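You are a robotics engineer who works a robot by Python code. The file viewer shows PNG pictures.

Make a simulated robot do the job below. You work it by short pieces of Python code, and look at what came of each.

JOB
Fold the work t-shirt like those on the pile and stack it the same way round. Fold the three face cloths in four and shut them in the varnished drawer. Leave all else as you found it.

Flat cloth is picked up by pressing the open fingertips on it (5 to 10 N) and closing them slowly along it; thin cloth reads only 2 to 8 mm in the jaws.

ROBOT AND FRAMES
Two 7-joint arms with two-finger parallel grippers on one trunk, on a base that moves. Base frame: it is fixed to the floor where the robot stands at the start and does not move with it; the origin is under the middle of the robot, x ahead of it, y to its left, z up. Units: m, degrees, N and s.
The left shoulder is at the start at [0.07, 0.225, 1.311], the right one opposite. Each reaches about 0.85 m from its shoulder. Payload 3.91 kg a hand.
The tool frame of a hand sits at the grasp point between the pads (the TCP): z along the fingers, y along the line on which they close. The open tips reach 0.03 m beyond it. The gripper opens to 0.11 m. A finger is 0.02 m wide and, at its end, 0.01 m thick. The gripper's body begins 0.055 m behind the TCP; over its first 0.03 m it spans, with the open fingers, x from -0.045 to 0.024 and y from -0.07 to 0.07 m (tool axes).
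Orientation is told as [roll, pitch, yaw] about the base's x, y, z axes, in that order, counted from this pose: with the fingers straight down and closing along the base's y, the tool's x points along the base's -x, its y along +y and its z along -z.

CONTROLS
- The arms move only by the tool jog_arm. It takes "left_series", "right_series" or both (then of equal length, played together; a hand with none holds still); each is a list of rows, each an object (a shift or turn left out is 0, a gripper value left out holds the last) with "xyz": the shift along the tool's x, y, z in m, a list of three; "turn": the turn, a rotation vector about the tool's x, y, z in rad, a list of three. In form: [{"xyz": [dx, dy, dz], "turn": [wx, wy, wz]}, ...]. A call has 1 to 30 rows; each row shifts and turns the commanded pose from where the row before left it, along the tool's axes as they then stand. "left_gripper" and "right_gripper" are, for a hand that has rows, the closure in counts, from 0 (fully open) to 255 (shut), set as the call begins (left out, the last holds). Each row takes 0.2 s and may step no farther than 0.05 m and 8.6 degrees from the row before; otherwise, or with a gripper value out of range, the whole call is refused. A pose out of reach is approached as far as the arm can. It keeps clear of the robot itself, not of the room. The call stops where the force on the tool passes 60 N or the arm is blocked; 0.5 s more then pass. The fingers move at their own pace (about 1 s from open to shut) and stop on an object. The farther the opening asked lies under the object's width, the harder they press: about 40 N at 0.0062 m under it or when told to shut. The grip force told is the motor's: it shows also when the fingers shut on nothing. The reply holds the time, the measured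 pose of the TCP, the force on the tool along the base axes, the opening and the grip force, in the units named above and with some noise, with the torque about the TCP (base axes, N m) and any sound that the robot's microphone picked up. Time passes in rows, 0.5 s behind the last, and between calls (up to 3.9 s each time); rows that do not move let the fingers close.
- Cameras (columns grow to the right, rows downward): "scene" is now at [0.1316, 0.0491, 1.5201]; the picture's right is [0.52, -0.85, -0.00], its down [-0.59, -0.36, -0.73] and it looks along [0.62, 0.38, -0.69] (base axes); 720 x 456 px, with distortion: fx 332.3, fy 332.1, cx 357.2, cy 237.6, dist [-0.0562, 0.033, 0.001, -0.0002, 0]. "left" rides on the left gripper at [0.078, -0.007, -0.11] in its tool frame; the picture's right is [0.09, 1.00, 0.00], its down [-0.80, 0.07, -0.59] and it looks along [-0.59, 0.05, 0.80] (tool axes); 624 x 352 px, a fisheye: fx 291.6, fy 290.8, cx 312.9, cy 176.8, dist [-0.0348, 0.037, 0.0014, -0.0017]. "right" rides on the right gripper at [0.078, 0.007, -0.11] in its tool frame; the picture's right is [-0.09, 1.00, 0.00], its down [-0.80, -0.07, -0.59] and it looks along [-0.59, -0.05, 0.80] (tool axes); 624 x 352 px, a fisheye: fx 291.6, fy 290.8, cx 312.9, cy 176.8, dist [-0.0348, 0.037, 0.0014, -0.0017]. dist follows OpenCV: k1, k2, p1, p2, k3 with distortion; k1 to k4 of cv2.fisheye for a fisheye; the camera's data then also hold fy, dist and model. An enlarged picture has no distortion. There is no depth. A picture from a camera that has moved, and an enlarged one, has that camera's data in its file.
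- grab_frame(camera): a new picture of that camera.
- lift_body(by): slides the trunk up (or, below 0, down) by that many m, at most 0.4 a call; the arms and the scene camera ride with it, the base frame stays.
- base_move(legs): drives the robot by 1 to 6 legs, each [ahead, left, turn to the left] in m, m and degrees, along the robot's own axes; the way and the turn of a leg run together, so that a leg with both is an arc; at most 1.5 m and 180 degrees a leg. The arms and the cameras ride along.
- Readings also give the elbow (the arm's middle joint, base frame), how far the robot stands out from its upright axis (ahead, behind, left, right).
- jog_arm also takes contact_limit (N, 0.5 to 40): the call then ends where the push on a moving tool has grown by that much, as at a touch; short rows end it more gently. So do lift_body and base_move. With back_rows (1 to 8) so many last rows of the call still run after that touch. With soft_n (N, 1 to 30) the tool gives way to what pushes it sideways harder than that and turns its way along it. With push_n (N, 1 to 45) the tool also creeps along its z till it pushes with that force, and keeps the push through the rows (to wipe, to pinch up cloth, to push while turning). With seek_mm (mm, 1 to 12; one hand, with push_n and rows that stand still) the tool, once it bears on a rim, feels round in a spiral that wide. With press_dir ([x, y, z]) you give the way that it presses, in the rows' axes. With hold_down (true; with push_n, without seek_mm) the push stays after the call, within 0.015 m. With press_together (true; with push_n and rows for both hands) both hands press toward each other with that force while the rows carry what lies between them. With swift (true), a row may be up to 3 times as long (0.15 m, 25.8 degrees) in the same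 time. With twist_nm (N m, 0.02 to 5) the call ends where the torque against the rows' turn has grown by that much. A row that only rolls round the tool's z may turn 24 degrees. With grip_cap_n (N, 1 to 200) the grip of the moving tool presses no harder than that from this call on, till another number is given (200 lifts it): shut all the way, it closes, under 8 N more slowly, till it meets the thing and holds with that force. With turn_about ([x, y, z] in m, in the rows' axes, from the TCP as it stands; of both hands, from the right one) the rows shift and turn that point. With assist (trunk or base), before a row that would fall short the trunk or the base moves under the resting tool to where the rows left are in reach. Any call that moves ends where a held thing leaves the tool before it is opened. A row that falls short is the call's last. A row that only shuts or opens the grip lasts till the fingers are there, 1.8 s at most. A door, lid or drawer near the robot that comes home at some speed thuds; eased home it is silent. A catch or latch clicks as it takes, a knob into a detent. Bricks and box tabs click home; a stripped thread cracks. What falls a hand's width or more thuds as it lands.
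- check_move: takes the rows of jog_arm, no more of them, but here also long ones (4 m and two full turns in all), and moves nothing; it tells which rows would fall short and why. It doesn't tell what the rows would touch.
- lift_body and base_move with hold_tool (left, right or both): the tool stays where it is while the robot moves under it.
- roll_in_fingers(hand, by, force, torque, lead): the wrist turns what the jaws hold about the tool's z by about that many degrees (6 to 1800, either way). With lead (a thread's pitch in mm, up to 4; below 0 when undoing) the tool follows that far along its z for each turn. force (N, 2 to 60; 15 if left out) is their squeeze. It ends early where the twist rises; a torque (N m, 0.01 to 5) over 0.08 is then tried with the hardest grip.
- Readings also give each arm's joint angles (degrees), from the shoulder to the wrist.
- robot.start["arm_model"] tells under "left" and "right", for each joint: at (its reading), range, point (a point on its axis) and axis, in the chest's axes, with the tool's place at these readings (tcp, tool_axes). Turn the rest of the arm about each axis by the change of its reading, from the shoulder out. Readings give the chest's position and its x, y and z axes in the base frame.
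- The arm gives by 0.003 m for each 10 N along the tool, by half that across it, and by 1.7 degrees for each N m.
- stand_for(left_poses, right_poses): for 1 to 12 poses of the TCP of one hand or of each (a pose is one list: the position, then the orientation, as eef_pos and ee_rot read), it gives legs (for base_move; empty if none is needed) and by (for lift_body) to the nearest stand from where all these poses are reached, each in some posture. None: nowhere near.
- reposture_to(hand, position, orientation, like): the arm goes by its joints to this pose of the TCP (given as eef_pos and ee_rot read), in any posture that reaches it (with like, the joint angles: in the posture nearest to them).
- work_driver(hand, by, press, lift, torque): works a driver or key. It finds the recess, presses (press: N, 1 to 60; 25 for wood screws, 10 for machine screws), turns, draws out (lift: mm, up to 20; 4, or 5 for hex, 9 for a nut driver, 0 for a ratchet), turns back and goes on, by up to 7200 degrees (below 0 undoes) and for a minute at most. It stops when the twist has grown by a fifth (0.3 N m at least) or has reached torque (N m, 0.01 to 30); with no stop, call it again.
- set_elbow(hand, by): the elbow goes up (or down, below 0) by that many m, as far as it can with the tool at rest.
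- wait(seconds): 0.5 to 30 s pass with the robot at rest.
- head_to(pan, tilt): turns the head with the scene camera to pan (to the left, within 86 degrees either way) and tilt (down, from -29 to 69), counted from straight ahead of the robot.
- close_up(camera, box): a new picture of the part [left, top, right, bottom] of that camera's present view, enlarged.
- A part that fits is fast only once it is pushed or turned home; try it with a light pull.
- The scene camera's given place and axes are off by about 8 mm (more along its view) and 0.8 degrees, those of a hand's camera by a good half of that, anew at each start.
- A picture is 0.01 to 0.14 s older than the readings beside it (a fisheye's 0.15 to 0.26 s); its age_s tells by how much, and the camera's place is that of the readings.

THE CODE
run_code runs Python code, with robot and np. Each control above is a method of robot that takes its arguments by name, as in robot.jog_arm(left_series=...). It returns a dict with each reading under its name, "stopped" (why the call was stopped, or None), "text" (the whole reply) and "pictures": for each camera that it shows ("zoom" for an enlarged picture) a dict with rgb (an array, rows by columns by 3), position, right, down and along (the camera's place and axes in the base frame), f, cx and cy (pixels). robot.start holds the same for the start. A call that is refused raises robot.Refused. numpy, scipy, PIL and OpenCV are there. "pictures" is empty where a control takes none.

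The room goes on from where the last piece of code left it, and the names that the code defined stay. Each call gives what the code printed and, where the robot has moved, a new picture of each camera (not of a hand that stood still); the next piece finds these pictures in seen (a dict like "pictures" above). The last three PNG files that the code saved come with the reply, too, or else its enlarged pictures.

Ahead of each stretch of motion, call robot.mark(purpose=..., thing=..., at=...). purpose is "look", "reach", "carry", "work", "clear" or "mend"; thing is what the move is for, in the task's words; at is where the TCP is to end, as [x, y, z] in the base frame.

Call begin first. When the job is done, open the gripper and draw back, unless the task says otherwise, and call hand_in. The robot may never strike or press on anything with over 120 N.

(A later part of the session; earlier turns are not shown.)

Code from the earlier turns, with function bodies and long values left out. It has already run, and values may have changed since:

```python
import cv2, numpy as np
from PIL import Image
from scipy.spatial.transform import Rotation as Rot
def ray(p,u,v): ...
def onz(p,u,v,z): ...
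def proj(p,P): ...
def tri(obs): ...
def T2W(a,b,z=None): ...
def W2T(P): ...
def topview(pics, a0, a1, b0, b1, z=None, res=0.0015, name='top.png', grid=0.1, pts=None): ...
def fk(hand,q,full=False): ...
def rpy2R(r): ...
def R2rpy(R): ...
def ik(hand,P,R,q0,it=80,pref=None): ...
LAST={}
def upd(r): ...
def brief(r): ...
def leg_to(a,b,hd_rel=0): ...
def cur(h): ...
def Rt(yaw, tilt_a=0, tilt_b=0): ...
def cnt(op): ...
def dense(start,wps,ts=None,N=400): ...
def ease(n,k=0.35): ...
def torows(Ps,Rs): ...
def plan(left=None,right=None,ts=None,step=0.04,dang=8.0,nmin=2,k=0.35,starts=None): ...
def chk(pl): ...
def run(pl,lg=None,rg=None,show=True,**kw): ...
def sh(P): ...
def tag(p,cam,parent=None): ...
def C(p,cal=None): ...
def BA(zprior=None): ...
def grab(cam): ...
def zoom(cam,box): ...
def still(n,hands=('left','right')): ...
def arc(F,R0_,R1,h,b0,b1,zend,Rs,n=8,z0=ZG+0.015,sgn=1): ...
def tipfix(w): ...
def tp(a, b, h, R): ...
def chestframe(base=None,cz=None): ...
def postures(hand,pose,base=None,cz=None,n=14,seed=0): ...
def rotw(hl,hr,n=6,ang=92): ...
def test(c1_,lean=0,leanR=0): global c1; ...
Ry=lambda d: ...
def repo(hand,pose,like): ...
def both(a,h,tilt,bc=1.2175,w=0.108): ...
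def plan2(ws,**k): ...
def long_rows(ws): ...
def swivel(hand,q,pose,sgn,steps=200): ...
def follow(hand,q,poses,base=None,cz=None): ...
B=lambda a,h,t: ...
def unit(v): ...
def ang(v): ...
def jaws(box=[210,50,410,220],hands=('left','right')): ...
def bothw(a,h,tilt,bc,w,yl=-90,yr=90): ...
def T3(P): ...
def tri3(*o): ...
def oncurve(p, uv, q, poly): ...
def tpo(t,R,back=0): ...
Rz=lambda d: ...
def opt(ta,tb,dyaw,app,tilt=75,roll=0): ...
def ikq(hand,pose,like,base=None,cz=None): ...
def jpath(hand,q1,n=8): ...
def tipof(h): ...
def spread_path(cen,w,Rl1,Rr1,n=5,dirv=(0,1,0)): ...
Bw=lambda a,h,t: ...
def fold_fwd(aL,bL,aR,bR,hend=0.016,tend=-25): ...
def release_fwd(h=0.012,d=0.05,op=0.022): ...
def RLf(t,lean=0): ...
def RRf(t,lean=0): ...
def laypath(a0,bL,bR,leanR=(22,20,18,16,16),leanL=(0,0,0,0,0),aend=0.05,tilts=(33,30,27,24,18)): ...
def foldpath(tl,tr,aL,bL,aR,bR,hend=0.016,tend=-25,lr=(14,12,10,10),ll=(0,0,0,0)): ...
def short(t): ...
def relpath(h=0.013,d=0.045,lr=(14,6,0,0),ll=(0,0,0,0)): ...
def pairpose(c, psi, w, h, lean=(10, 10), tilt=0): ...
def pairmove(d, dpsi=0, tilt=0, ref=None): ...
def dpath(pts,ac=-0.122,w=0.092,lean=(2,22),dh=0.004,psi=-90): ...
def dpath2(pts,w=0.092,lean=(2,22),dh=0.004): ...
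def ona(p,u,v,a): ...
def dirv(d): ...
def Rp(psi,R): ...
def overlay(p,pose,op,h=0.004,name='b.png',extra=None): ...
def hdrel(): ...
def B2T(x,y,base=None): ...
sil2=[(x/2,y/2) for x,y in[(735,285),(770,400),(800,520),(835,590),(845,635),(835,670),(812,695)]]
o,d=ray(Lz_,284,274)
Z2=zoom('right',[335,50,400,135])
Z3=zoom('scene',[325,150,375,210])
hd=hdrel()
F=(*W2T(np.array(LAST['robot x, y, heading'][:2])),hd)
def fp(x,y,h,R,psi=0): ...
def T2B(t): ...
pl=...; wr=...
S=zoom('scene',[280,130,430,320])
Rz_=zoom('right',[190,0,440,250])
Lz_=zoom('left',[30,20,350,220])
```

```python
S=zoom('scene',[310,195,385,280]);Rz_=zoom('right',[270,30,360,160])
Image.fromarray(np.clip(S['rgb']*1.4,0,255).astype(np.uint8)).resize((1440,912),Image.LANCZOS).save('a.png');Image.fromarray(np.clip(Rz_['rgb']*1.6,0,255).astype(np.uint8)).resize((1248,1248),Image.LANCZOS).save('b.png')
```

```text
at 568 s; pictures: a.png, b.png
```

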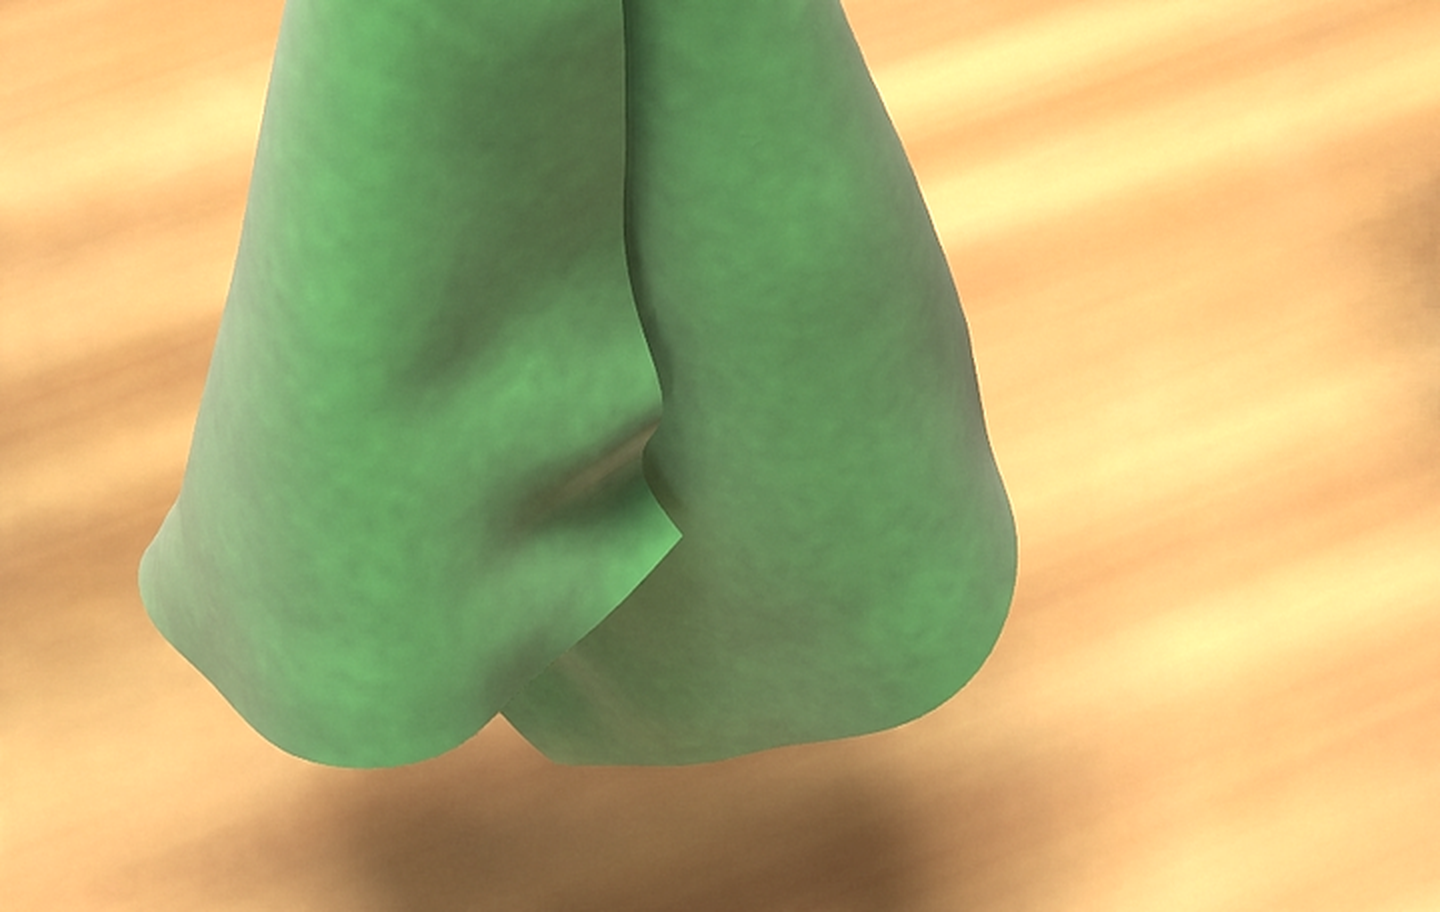

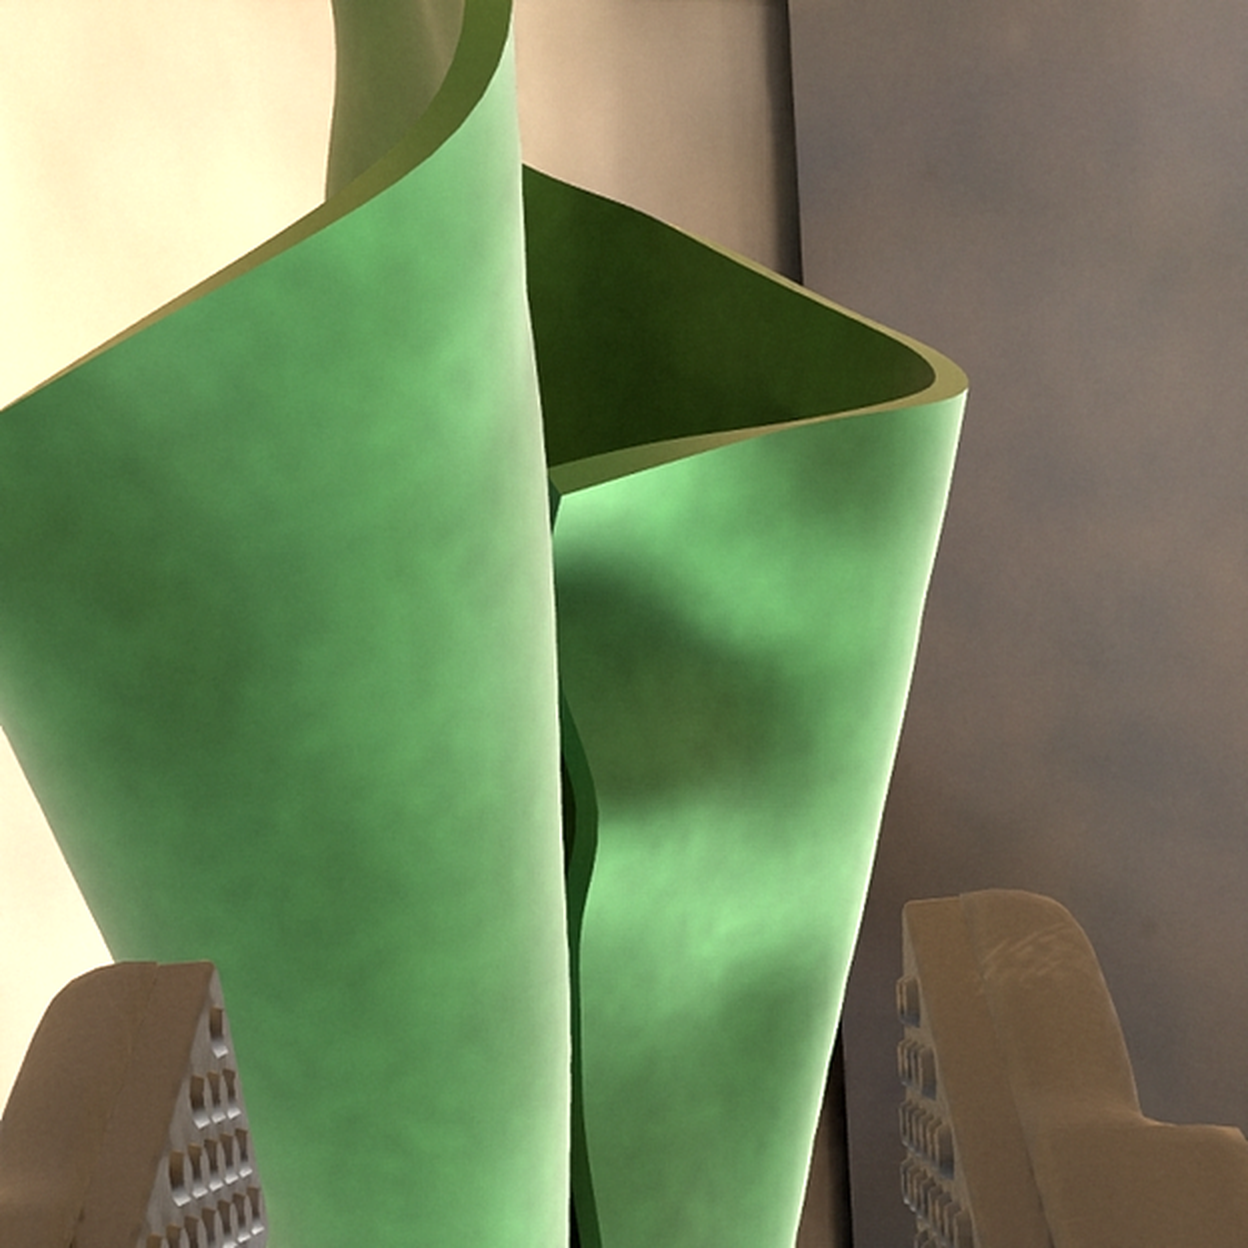

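```python
import io,contextlib
def q_(f,*a):
    with contextlib.redirect_stdout(io.StringIO()): P=f(*a)
    return T2B(T3(P)).round(4)
h2=lambda L:[(x/2,y/2) for x,y in L]
print('C4',q_(tri3,(S,341,268),(Rz_,280.5,247)),tri([(S,341,268),(Rz_,280.5,247)])[1])
edge=h2([(682,537),(645,470),(648,440),(662,410),(650,330),(626,230),(624,0)])
for uv in h2([(565,690),(598,820),(580,950),(590,1150)]):print('edge',q_(oncurve,Rz_,uv,S,edge))
hem=h2([(682,537),(620,605),(550,665),(500,712),(440,755),(360,768),(280,745),(220,690)])
for uv in h2([(700,455),(820,420),(930,402),(968,388)]):print('hem',q_(oncurve,Rz_,uv,S,hem))
far=h2([(560,765),(700,765),(800,745),(900,722),(980,680),(1012,590),(1015,520),(990,450)])
for uv in h2([(510,30),(470,110),(380,185),(200,300)]):print('far hem',q_(oncurve,Rz_,uv,S,far))
Rw_=zoom('right',[190,0,440,250]);Lw_=zoom('left',[30,20,350,220])
print('C2',q_(tri3,(Rw_,134,241),(Lw_,287,271)),tri([(Rw_,134,241),(Lw_,287,271)])[1])
print('fold',q_(tri3,(Rw_,134,241),(Lw_,385,246)),tri([(Rw_,134,241),(Lw_,385,246)])[1])
```

```text
C4 [0.5078 0.0231 0.1907] [0.0008088875023474035, 0.0008088875023474141]
edge [0.5099 0.0283 0.2136]
edge [0.5067 0.0252 0.2291]
edge [0.5108 0.0265 0.2459]
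edge [0.5125 0.0291 0.2742]
hem [0.4923 0.0367 0.1885]
hem [0.4787 0.0502 0.1868]
hem [0.4658 0.0634 0.187 ]
hem [0.462  0.0773 0.1872]
far hem [ 0.5001 -0.0182  0.1444]
far hem [ 0.5025 -0.0287  0.1509]
far hem [ 0.5104 -0.0343  0.1563]
far hem [ 0.5277 -0.0381  0.1643]
C2 [0.5734 0.0471 0.1849] [0.027016919199253774, 0.027016919199254027]
fold [ 0.5705 -0.017   0.1796] [0.002381051761475851, 0.002381051761476045]
at 568 s; pictures: 923_zoom.png, 925_zoom.png
```

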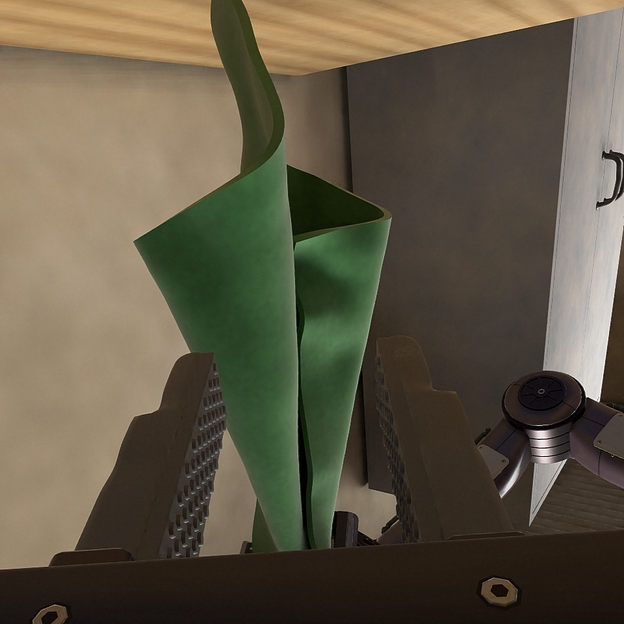

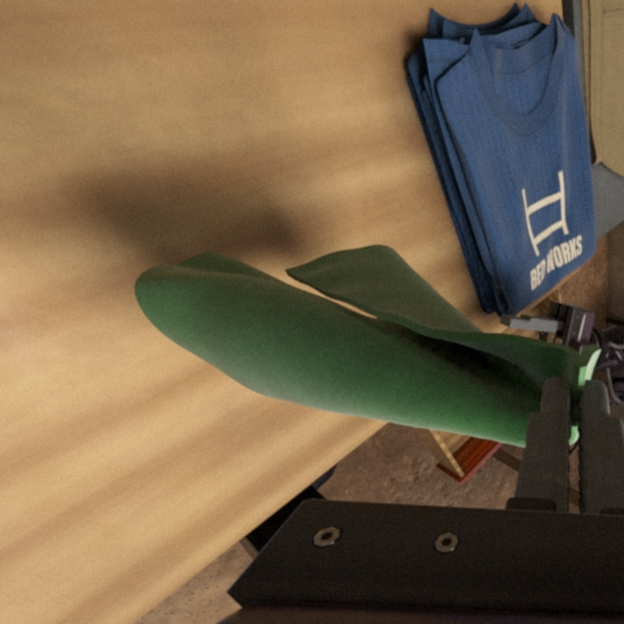

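```python
def rpose(xf,yf,h,d,op=0.04,tilt=85):
    # right hand level, far fingertip's inner face at (xf,yf), pointing along d
    c=np.array([xf,yf])+op/2*dirv(d+90);return fp(*c,h,Rt(0,tilt_a=tilt),d)
wr=[rpose(0.488,-0.05,0.209,82,tilt=83),rpose(0.495,0.0,0.209,84),rpose(0.516,0.01,0.209,96)]
pl=plan(right=wr,ts=[0.35,0.65,1],step=0.018,k=0.3,dang=4);t=robot.check_move(**pl)['text'];print(len(pl['right_series']),short(t))
if 'every row' in t:
    robot.mark(purpose="reach", thing="green face cloth", at=wr[-1][0].tolist())
    r=run(pl)
    S=zoom('scene',[300,190,400,290]);Rz_=zoom('right',[220,20,400,200])
    Image.fromarray(np.clip(S['rgb']*1.3,0,255).astype(np.uint8)).save('a.png');Image.fromarray(np.clip(Rz_['rgb']*1.5,0,255).astype(np.uint8)).save('b.png')
```

```text
15 every row is in reach
t 571.1 stopped None
  left ab [0.294  0.6155] z 1.2335 rot [55.2, -0.1, 171.2] F [-1.4, -1.9, -3.7] open 0.004 gf 22.1 q [74.2, 46.2, -50.9, 96.3, -71.3, 22.5, -28.0]
  right ab [0.2222 0.5533] z 1.0136 rot [-4.1, -85.2, 84.7] F [-7.3, -1.0, -4.5] open 0.0403 gf 0.0 q [71.5, 41.3, -112.4, 82.0, 15.2, 53.3, 67.0]
  base ab [-0.2221  0.7814] hd -15.9 chest z 1.3103 out [0.63, 0.26, 0.51, 0.49]
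   ["right joints allow a turn about the tool's z of: [160.0, -270.0]"]
at 572 s; pictures: scene, right, a.png, b.png
```

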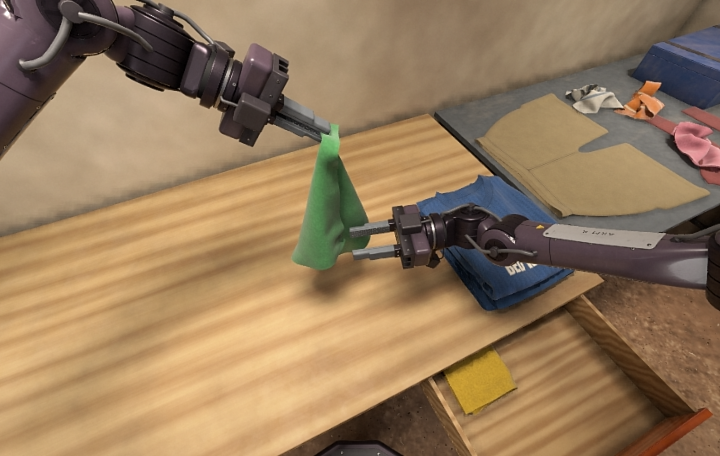

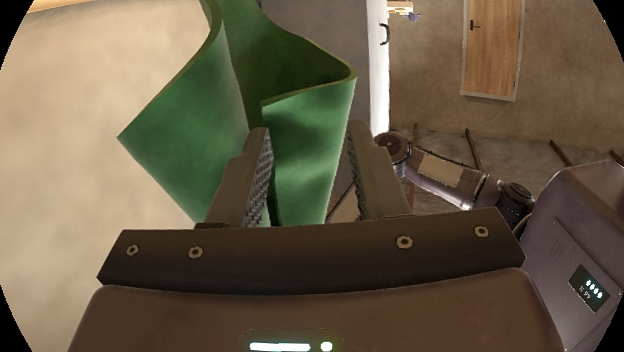

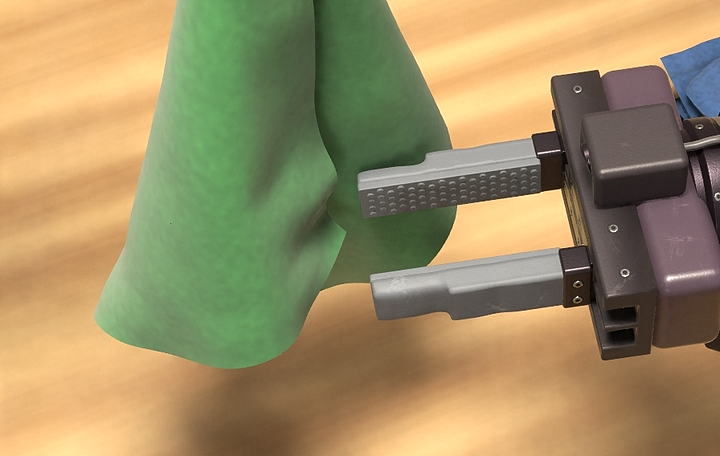

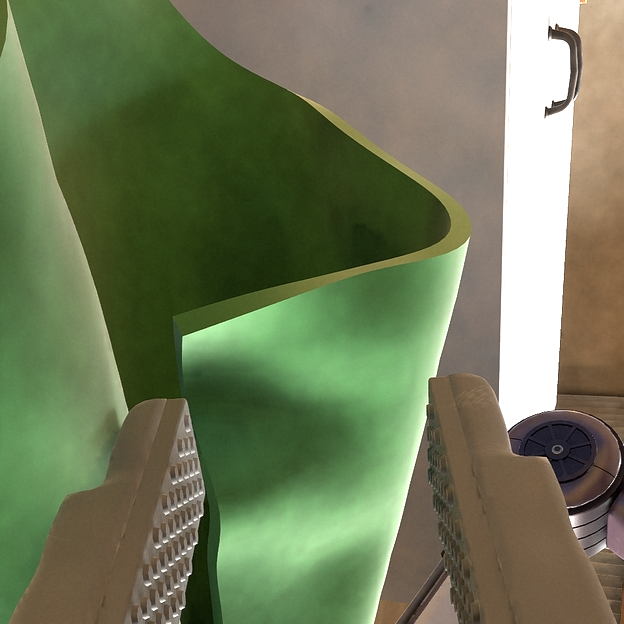

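```python
def intool(hand,P):
    Pc,R=cur(hand);return (R.T@(P-Pc)-[0,0,0.03]).round(4)
P,e=tri([(S,346,232),(Rz_,182,336)]);print(T2B(T3(P)),e,intool('right',P))
hem=[(346,232),(335,258),(320,290),(305,330),(280,357)]
for uv in[(260,308),(340,281),(430,260)]:
    with contextlib.redirect_stdout(io.StringIO()): P=oncurve(Rz_,uv,S,hem)
    print(T2B(T3(P)),intool('right',P))
edge=[(346,232),(332,215),(327,205),(337,185),(325,150),(315,110)]
for uv in[(184,400),(215,520)]:
    with contextlib.redirect_stdout(io.StringIO()): P=oncurve(Rz_,uv,S,edge)
    print(T2B(T3(P)),intool('right',P))
```

```text
[0.5173 0.0181 0.1917] [0.0006190422524154904, 0.0006190422524156992] [ 0.0179 -0.0225  0.0084]
[0.5022 0.024  0.1895] [ 0.0194 -0.0081  0.0161]
[0.4864 0.03   0.1877] [0.0204 0.007  0.0239]
[0.4674 0.0375 0.1876] [0.0196 0.025  0.0335]
[0.519  0.0245 0.2057] [ 0.0034 -0.025   0.0133]
[0.5169 0.022  0.2316] [-0.0222 -0.0227  0.0089]
at 572 s; pictures: none, as the robot has not moved
```

```python
for ps,tl_,d in[(-110,55,108),(-110,60,108),(-103,58,108)]:
    wl=[fp(0.541,0.04,0.415,RLf(tl_),ps)];wr=[rpose(0.521,0.016,0.209,d)]
    pl=plan(left=wl,right=wr,step=0.018,k=0.45,dang=4);t=robot.check_move(**pl)['text'];print(len(pl['right_series']),short(t))
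    if 'every row' in t:break
if 'every row' in t:
    robot.mark(purpose="reach", thing="green face cloth", at=wr[-1][0].tolist())
    r=run(pl)
    S=zoom('scene',[300,190,400,290]);Rz_=zoom('right',[220,20,400,200])
    Image.fromarray(np.clip(S['rgb']*1.3,0,255).astype(np.uint8)).save('a.png');Image.fromarray(np.clip(Rz_['rgb']*1.5,0,255).astype(np.uint8)).save('b.png')
```

```text
10 every row is in reach
t 575.0 stopped None
  left ab [0.3036 0.6076] z 1.233 rot [54.9, -0.1, 144.1] F [-1.4, -0.3, -3.3] open 0.004 gf 22.0 q [102.0, 33.2, -90.2, 68.8, -75.4, 58.6, -60.4]
  right ab [0.234  0.5498] z 1.0122 rot [2.3, -85.1, 89.6] F [-3.9, -0.3, -4.0] open 0.0403 gf 0.0 q [72.6, 33.1, -113.1, 68.9, 14.8, 68.5, 69.8]
  base ab [-0.2221  0.7814] hd -15.9 chest z 1.3092 out [0.68, 0.26, 0.44, 0.45]
   ["left joints allow a turn about the tool's z of: [180.0, -230.0]", "right joints allow a turn about the tool's z of: [170.0, -290.0]"]
at 576 s; pictures: scene, right, left, a.png, b.png
```

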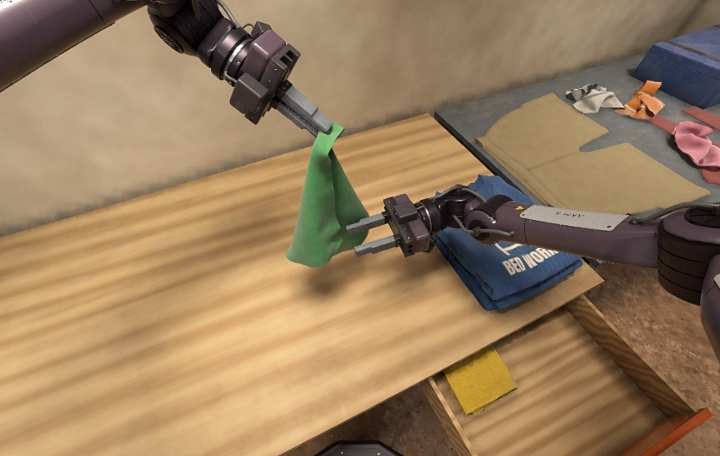

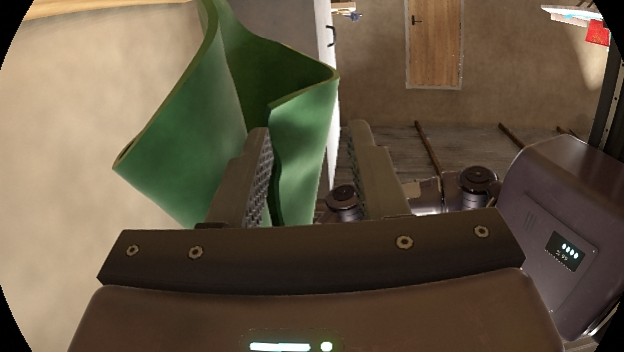

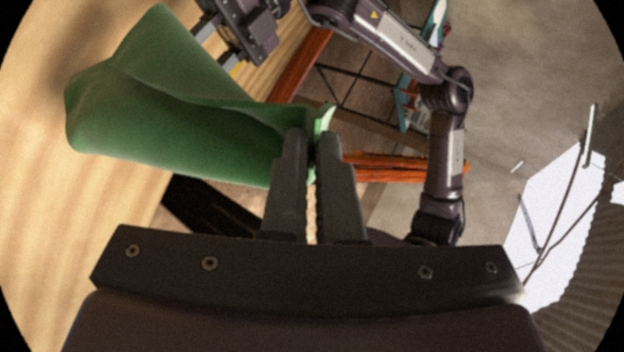

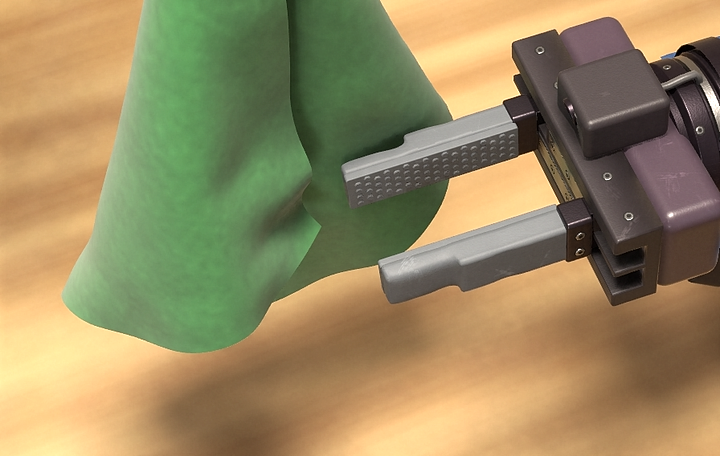

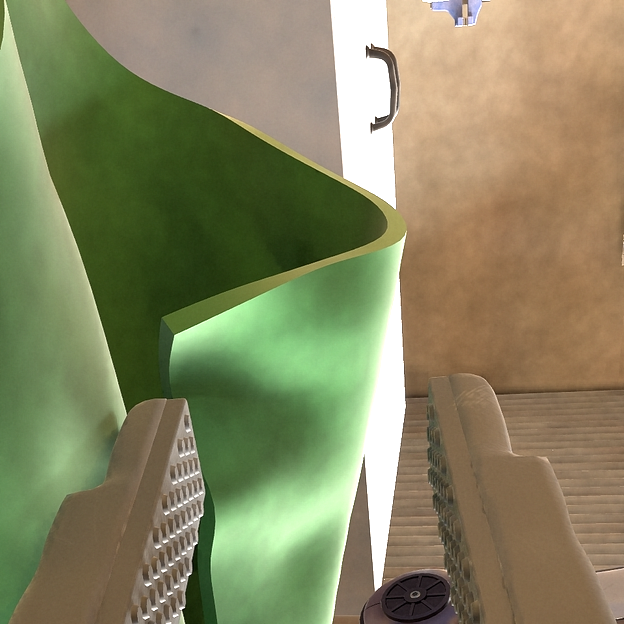

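```python
P,e=tri([(S,321,226),(Rz_,174,334)]);print(T2B(T3(P)),e,intool('right',P))
hem=[(321,226),(300,265),(272,302),(260,330),(235,348)]
for uv in[(250,296),(320,268),(385,250)]:
    with contextlib.redirect_stdout(io.StringIO()): P=oncurve(Rz_,uv,S,hem)
    print(T2B(T3(P)),intool('right',P))
r=upd(robot.wait(seconds=1))
S=zoom('scene',[300,190,400,290]);Rz_=zoom('right',[220,20,400,200])
Image.fromarray(np.clip(S['rgb']*1.3,0,255).astype(np.uint8)).save('a.png');Image.fromarray(np.clip(Rz_['rgb']*1.5,0,255).astype(np.uint8)).save('b.png')
```

```text
[0.5218 0.0286 0.1903] [6.927284973821886e-06, 6.9272849737205855e-06] [ 0.0171 -0.0248  0.0138]
[0.5051 0.0364 0.188 ] [ 0.0184 -0.0112  0.0265]
[0.4875 0.0467 0.1875] [0.0176 0.0024 0.0417]
[0.4704 0.0536 0.1878] [0.0164 0.0166 0.0534]
at 577 s; pictures: scene, a.png, b.png
```

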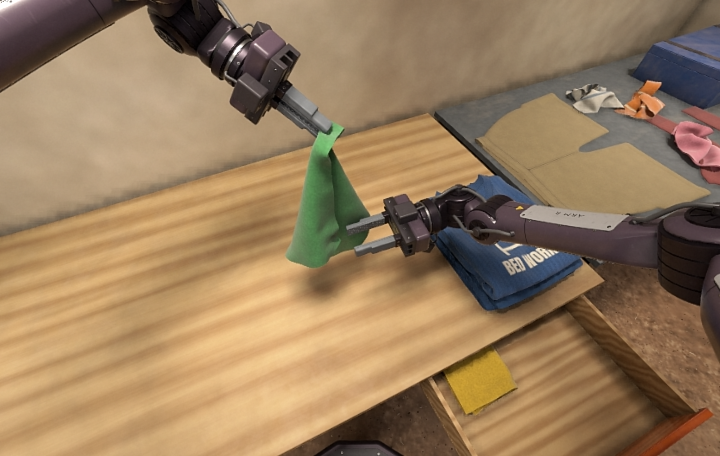

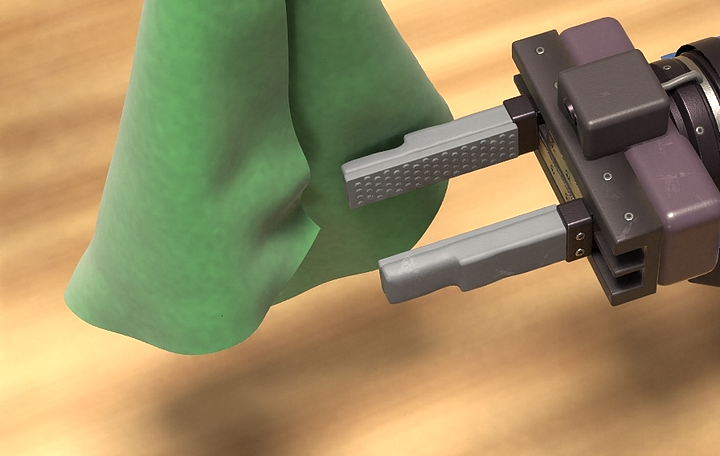

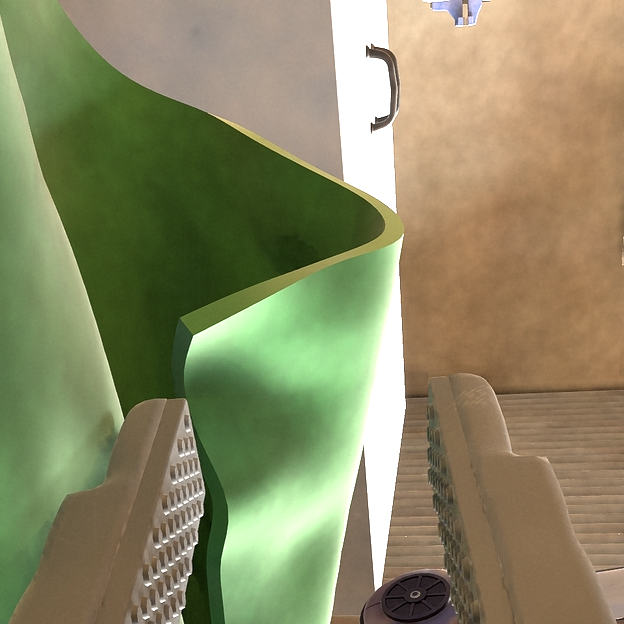

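```python
def toolmove(hand,d,turn=(0,0,0)):
    P,R=cur(hand);T=P+R[:,2]*0.03+R@np.array(d,float);R2=R@Rot.from_rotvec(np.radians(turn)).as_matrix();return (T-R2[:,2]*0.03,R2)
w=toolmove('right',(0,-0.018,0.008))
r=run(plan(right=[w],nmin=5,k=0.45),show=False)
S=zoom('scene',[300,180,400,280]);Rz_=zoom('right',[220,20,400,200])
Image.fromarray(np.clip(S['rgb']*1.3,0,255).astype(np.uint8)).save('a.png');Image.fromarray(np.clip(Rz_['rgb']*1.5,0,255).astype(np.uint8)).save('b.png')
```

```text
at 580 s; pictures: scene, right, a.png, b.png
```

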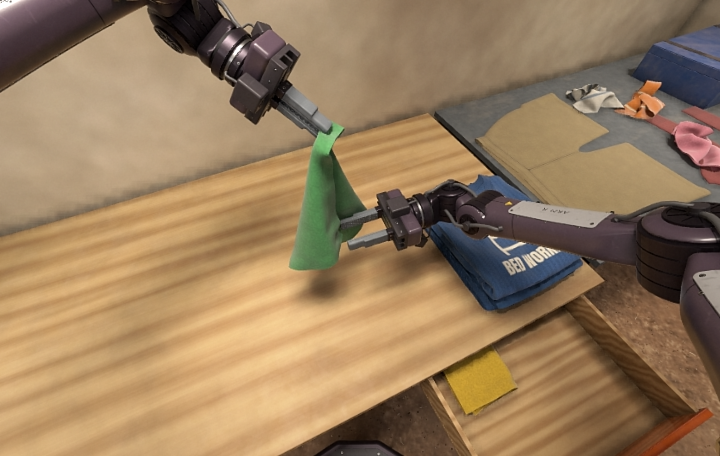

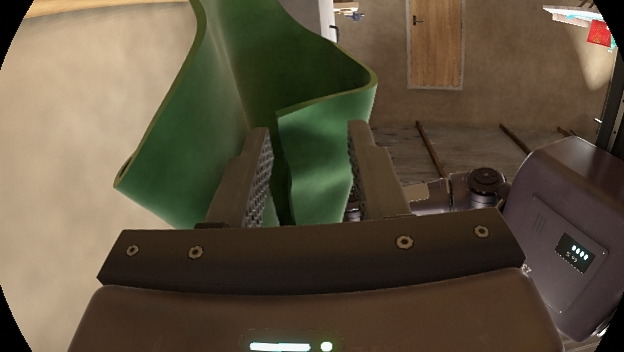

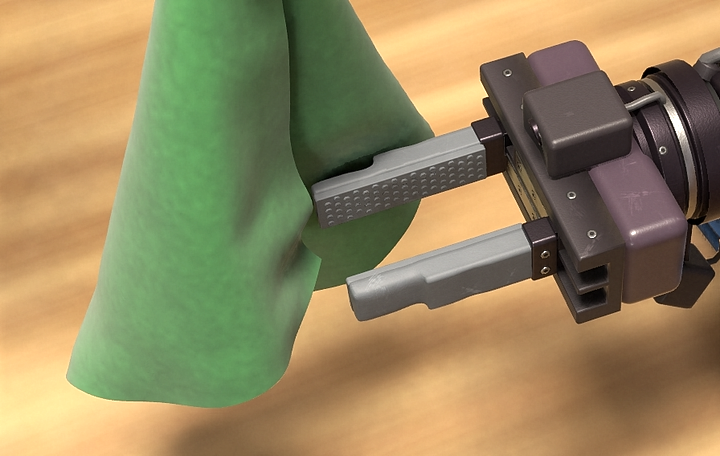

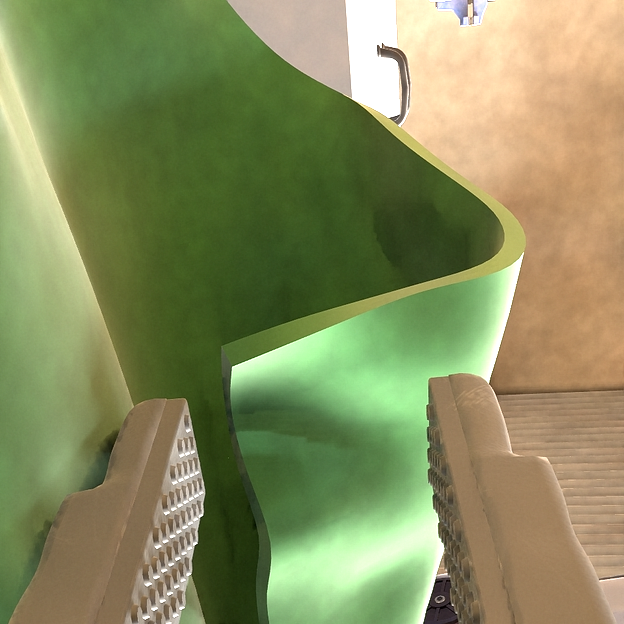

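```python
P,e=tri([(S,320,260),(Rz_,232,365)]);c4=intool('right',P);print(c4,e)
w=toolmove('right',(c4[0]-0.018,0.001,c4[2]+0.025))
r=run(plan(right=[w],nmin=5,k=0.45),show=False)
S=zoom('scene',[300,180,400,280]);Rz_=zoom('right',[220,20,400,200])
Image.fromarray(np.clip(S['rgb']*1.3,0,255).astype(np.uint8)).save('a.png');Image.fromarray(np.clip(Rz_['rgb']*1.5,0,255).astype(np.uint8)).save('b.png')
```

```text
[ 0.0146 -0.0123  0.0045] [0.0010824027684983902, 0.001082402768498563]
at 582 s; pictures: scene, right, a.png, b.png
```

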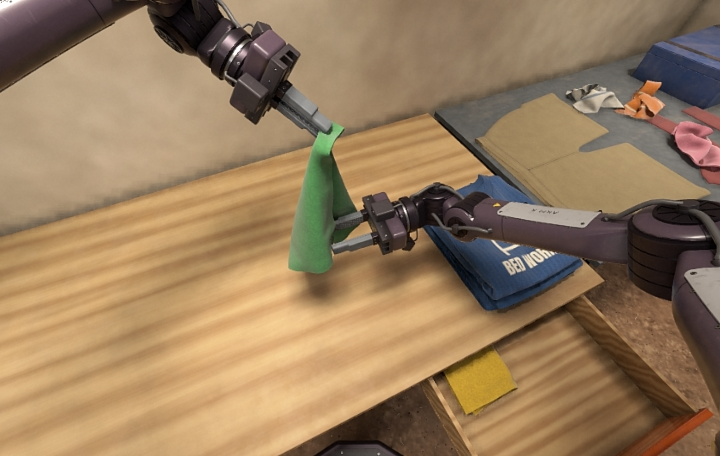

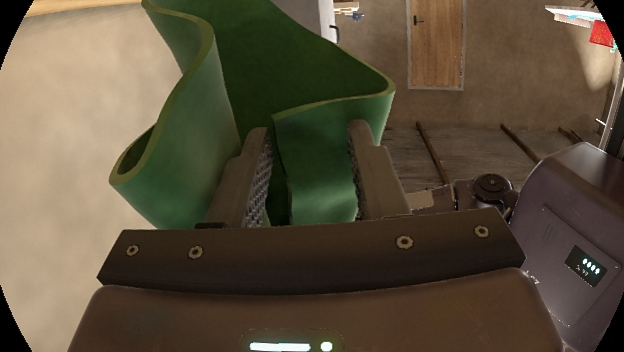

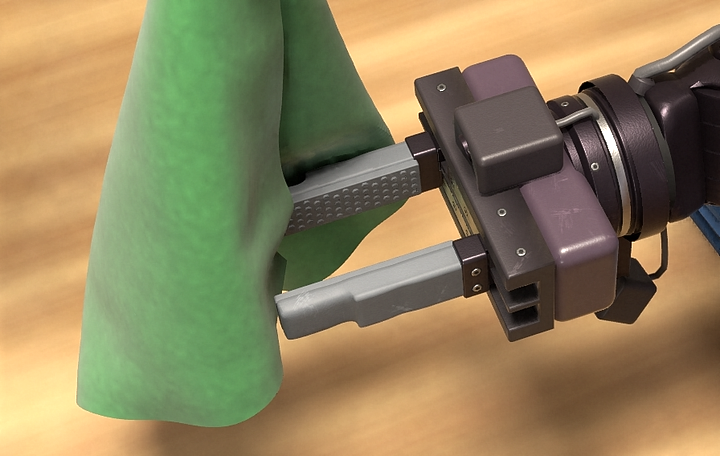

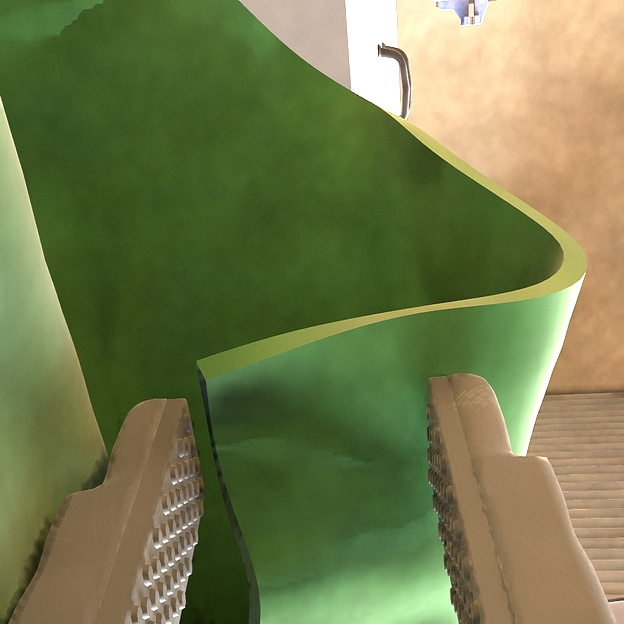

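```python
P,e=tri([(S,286,261),(Rz_,205,378)]);print(intool('right',P),e,T2B(T3(P)))
Lz_=zoom('left',[30,0,350,220]);Image.fromarray(Lz_['rgb']).save('a.png')
Rw_=zoom('right',[100,0,420,240]);Image.fromarray(np.clip(Rw_['rgb']*1.5,0,255).astype(np.uint8)).save('b.png')
Pc,R=cur('right')
def onx(p,u,v,x):
    o,d=ray(p,u,v);T=Pc+R[:,2]*0.03;s=(x-(o-T)@R[:,0])/(d@R[:,0]);return intool('right',o+d*s)
for uv in[(205,378),(280,350),(380,320),(480,305),(560,290),(585,270)]:print(onx(Rz_,*uv,0.018))
```

```text
[ 0.0184 -0.0163 -0.0113] [0.0005096206527221954, 0.0005096206527221421] [0.5259 0.0435 0.1918]
[ 0.018  -0.0163 -0.0095]
[ 0.018  -0.0043 -0.0009]
[0.018  0.0132 0.0085]
[0.018  0.0313 0.0114]
[0.018  0.0464 0.0152]
[0.018  0.0531 0.0243]
at 583 s; pictures: a.png, b.png
```

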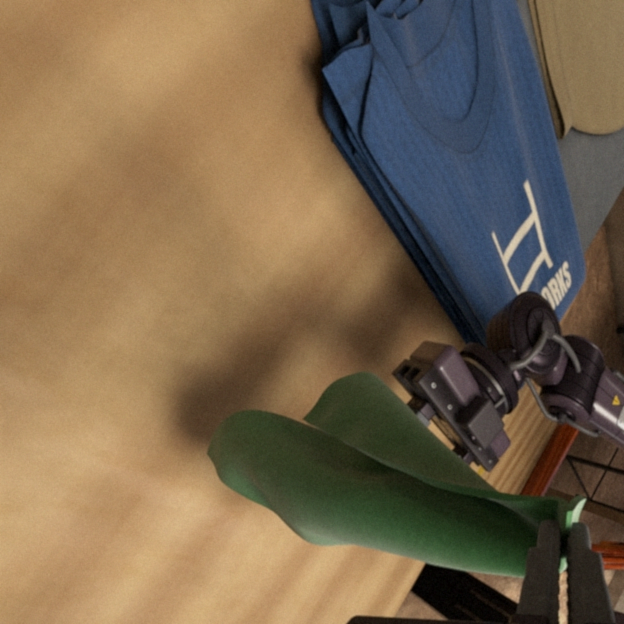

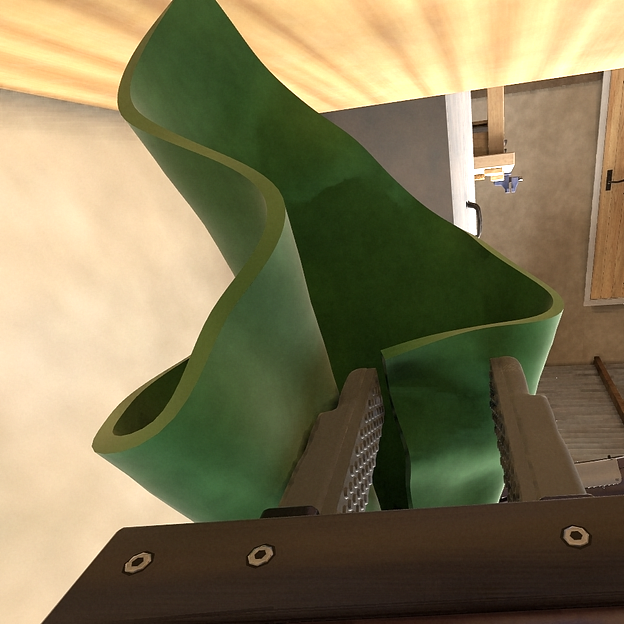

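```python
w=toolmove('right',(0,0.03,0.005))
r=run(plan(right=[w],nmin=6,k=0.45),show=False)
S=zoom('scene',[300,190,400,290]);Rz_=zoom('right',[220,20,400,200])
Image.fromarray(np.clip(S['rgb']*1.3,0,255).astype(np.uint8)).save('a.png');Image.fromarray(np.clip(Rz_['rgb']*1.5,0,255).astype(np.uint8)).save('b.png')
```

```text
at 585 s; pictures: scene, right, a.png, b.png
```

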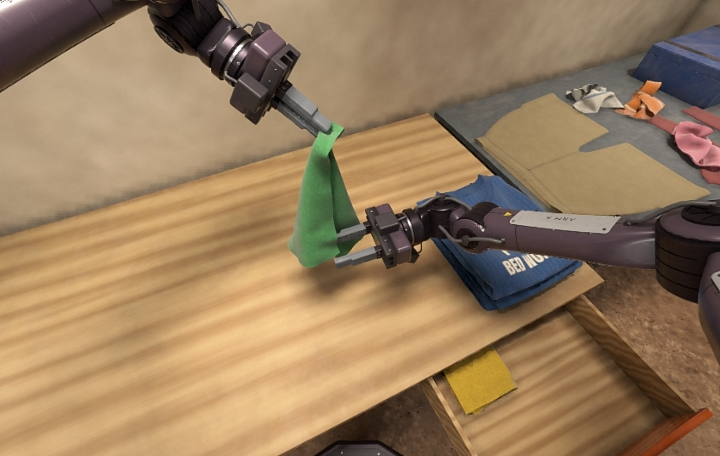

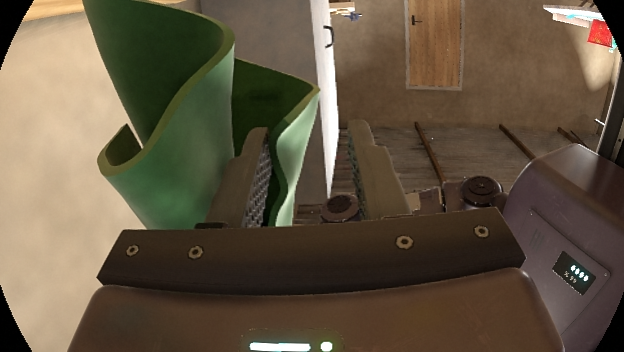

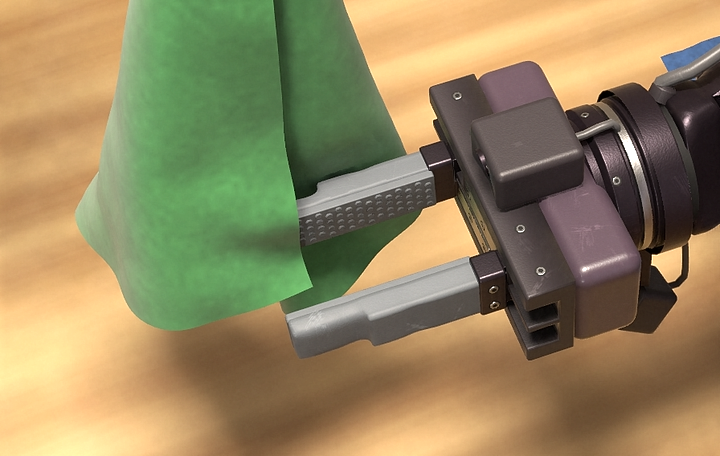

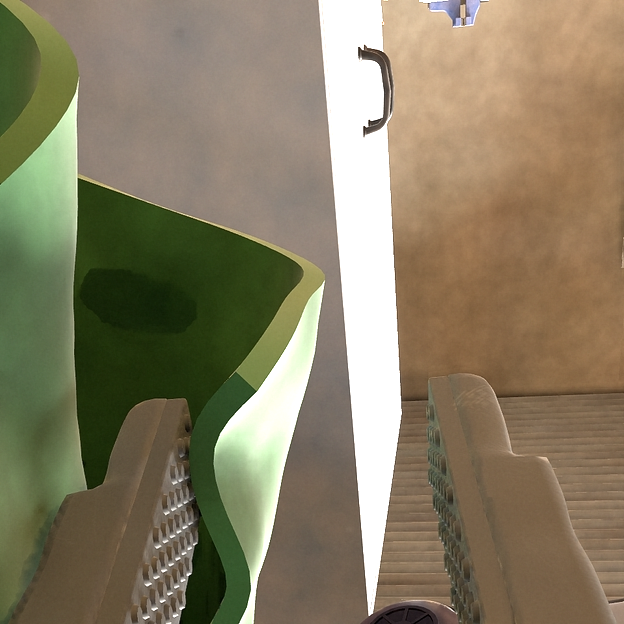

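```python
P,e=tri([(S,313,288),(Rz_,256,390)]);c4=intool('right',P);print(c4,e)
w=toolmove('right',(np.clip(c4[0]-0.018,-0.005,0.005),-0.008,np.clip(c4[2]+0.02,0,0.006)))
pl=plan(right=[w],nmin=4,k=0.45);pl['right_series']+=[dict(xyz=[0,0,0])]*2
r=run(pl,rg=255,grip_cap_n=25)
S=zoom('scene',[300,190,400,290]);Rz_=zoom('right',[220,20,400,200])
Image.fromarray(np.clip(S['rgb']*1.3,0,255).astype(np.uint8)).save('a.png');Image.fromarray(np.clip(Rz_['rgb']*1.5,0,255).astype(np.uint8)).save('b.png')
```

```text
[ 0.0181 -0.0078 -0.0155] [8.298921385465159e-05, 8.298921385445376e-05]
t 588.8 stopped None
  left ab [0.3044 0.6085] z 1.2332 rot [54.9, -0.1, 144.2] F [-1.6, -0.6, -2.8] open 0.004 gf 22.0 q [102.1, 33.2, -90.3, 68.6, -75.5, 58.7, -60.5]
  right ab [0.234  0.5973] z 1.0123 rot [2.0, -85.1, 90.1] F [-5.9, -1.1, -3.8] open 0.0046 gf 1.1 q [72.7, 30.8, -113.0, 73.4, 12.8, 62.0, 67.9]
  base ab [-0.2221  0.7814] hd -15.9 chest z 1.3093 out [0.68, 0.26, 0.44, 0.44]
   ["right joints allow a turn about the tool's z of: [170.0, -280.0]"]
at 590 s; pictures: scene, right, a.png, b.png
```

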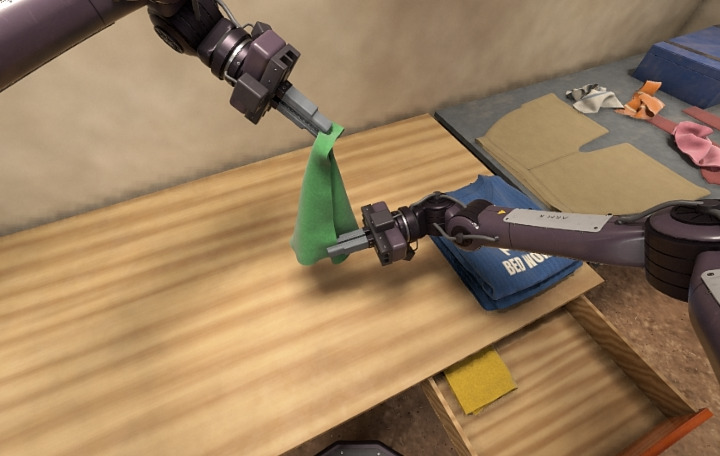

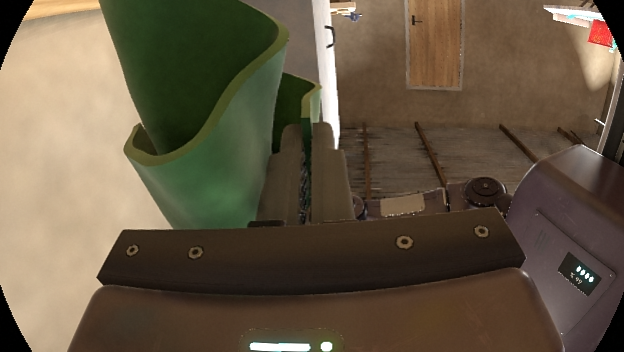

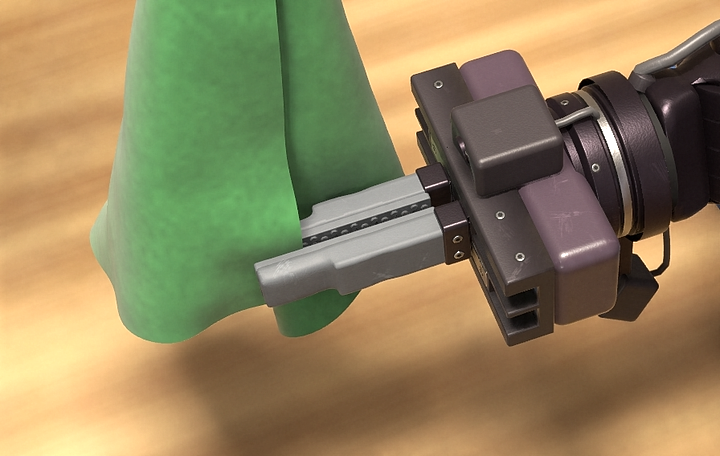

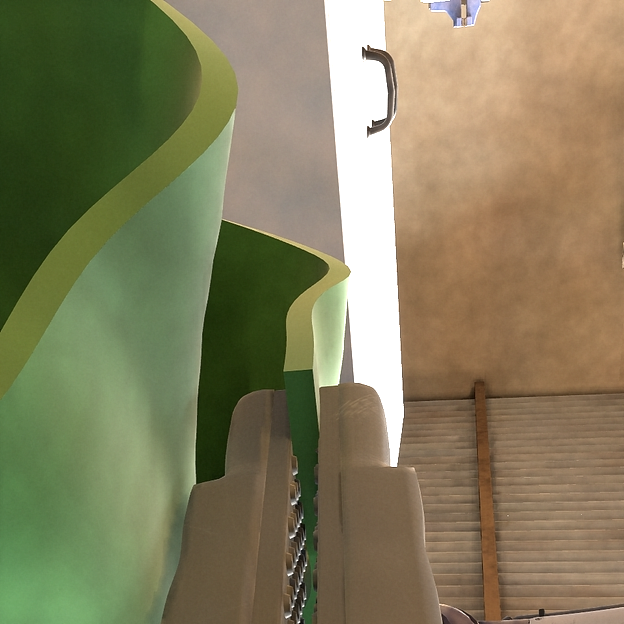

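```python
ydir=np.r_[dirv(F[2]+90),0]
ws=spread_path(np.r_[B2T(0.60,0.0,F),0.315],0.232,Rp(F[2],RLf(42)),Rp(F[2],RRf(42)),dirv=ydir)
pl=plan2(ws,step=0.03,k=0.3,dang=7);t=robot.check_move(**pl)['text'];print(len(pl['left_series']),short(t))
for w in ws: print([T2B(T3(p[0]+p[1][:,2]*0.03)).round(3) for p in w])
if 'every row' in t:
    robot.mark(purpose="work", thing="green face cloth", at=ws[-1][0][0].tolist())
    r=run(pl,rg=255,grip_cap_n=25)
    jaws([150,0,480,250])
```

```text
21 every row is in reach
[array([0.558, 0.065, 0.409]), array([0.502, 0.009, 0.216])]
[array([0.571, 0.086, 0.395]), array([ 0.523, -0.03 ,  0.231])]
[array([0.583, 0.102, 0.375]), array([ 0.547, -0.065,  0.253])]
[array([0.592, 0.113, 0.348]), array([ 0.573, -0.094,  0.281])]
[array([0.6  , 0.116, 0.315]), array([ 0.6  , -0.116,  0.315])]
t 594.6 stopped None
  left ab [0.3521 0.6439] z 1.1378 rot [42.2, 0.0, -105.9] F [1.5, -0.9, -2.6] open 0.004 gf 21.8 q [92.3, 38.7, -84.9, 108.5, -79.0, -35.7, 64.8]
  right ab [0.2559 0.4333] z 1.1384 rot [-41.8, 0.1, 74.3] F [-1.0, 1.3, 1.6] open 0.003 gf 24.8 q [123.6, 29.7, -122.8, 110.9, -57.0, -19.4, 77.4]
  base ab [-0.2221  0.7814] hd -15.9 chest z 1.3114 out [0.61, 0.26, 0.46, 0.43]
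   ["left joints allow a turn about the tool's z of: [260.0, -110.0]", "right joints allow a turn about the tool's z of: [100.0, -260.0]"]
at 595 s; pictures: scene, right, left, b.png
```

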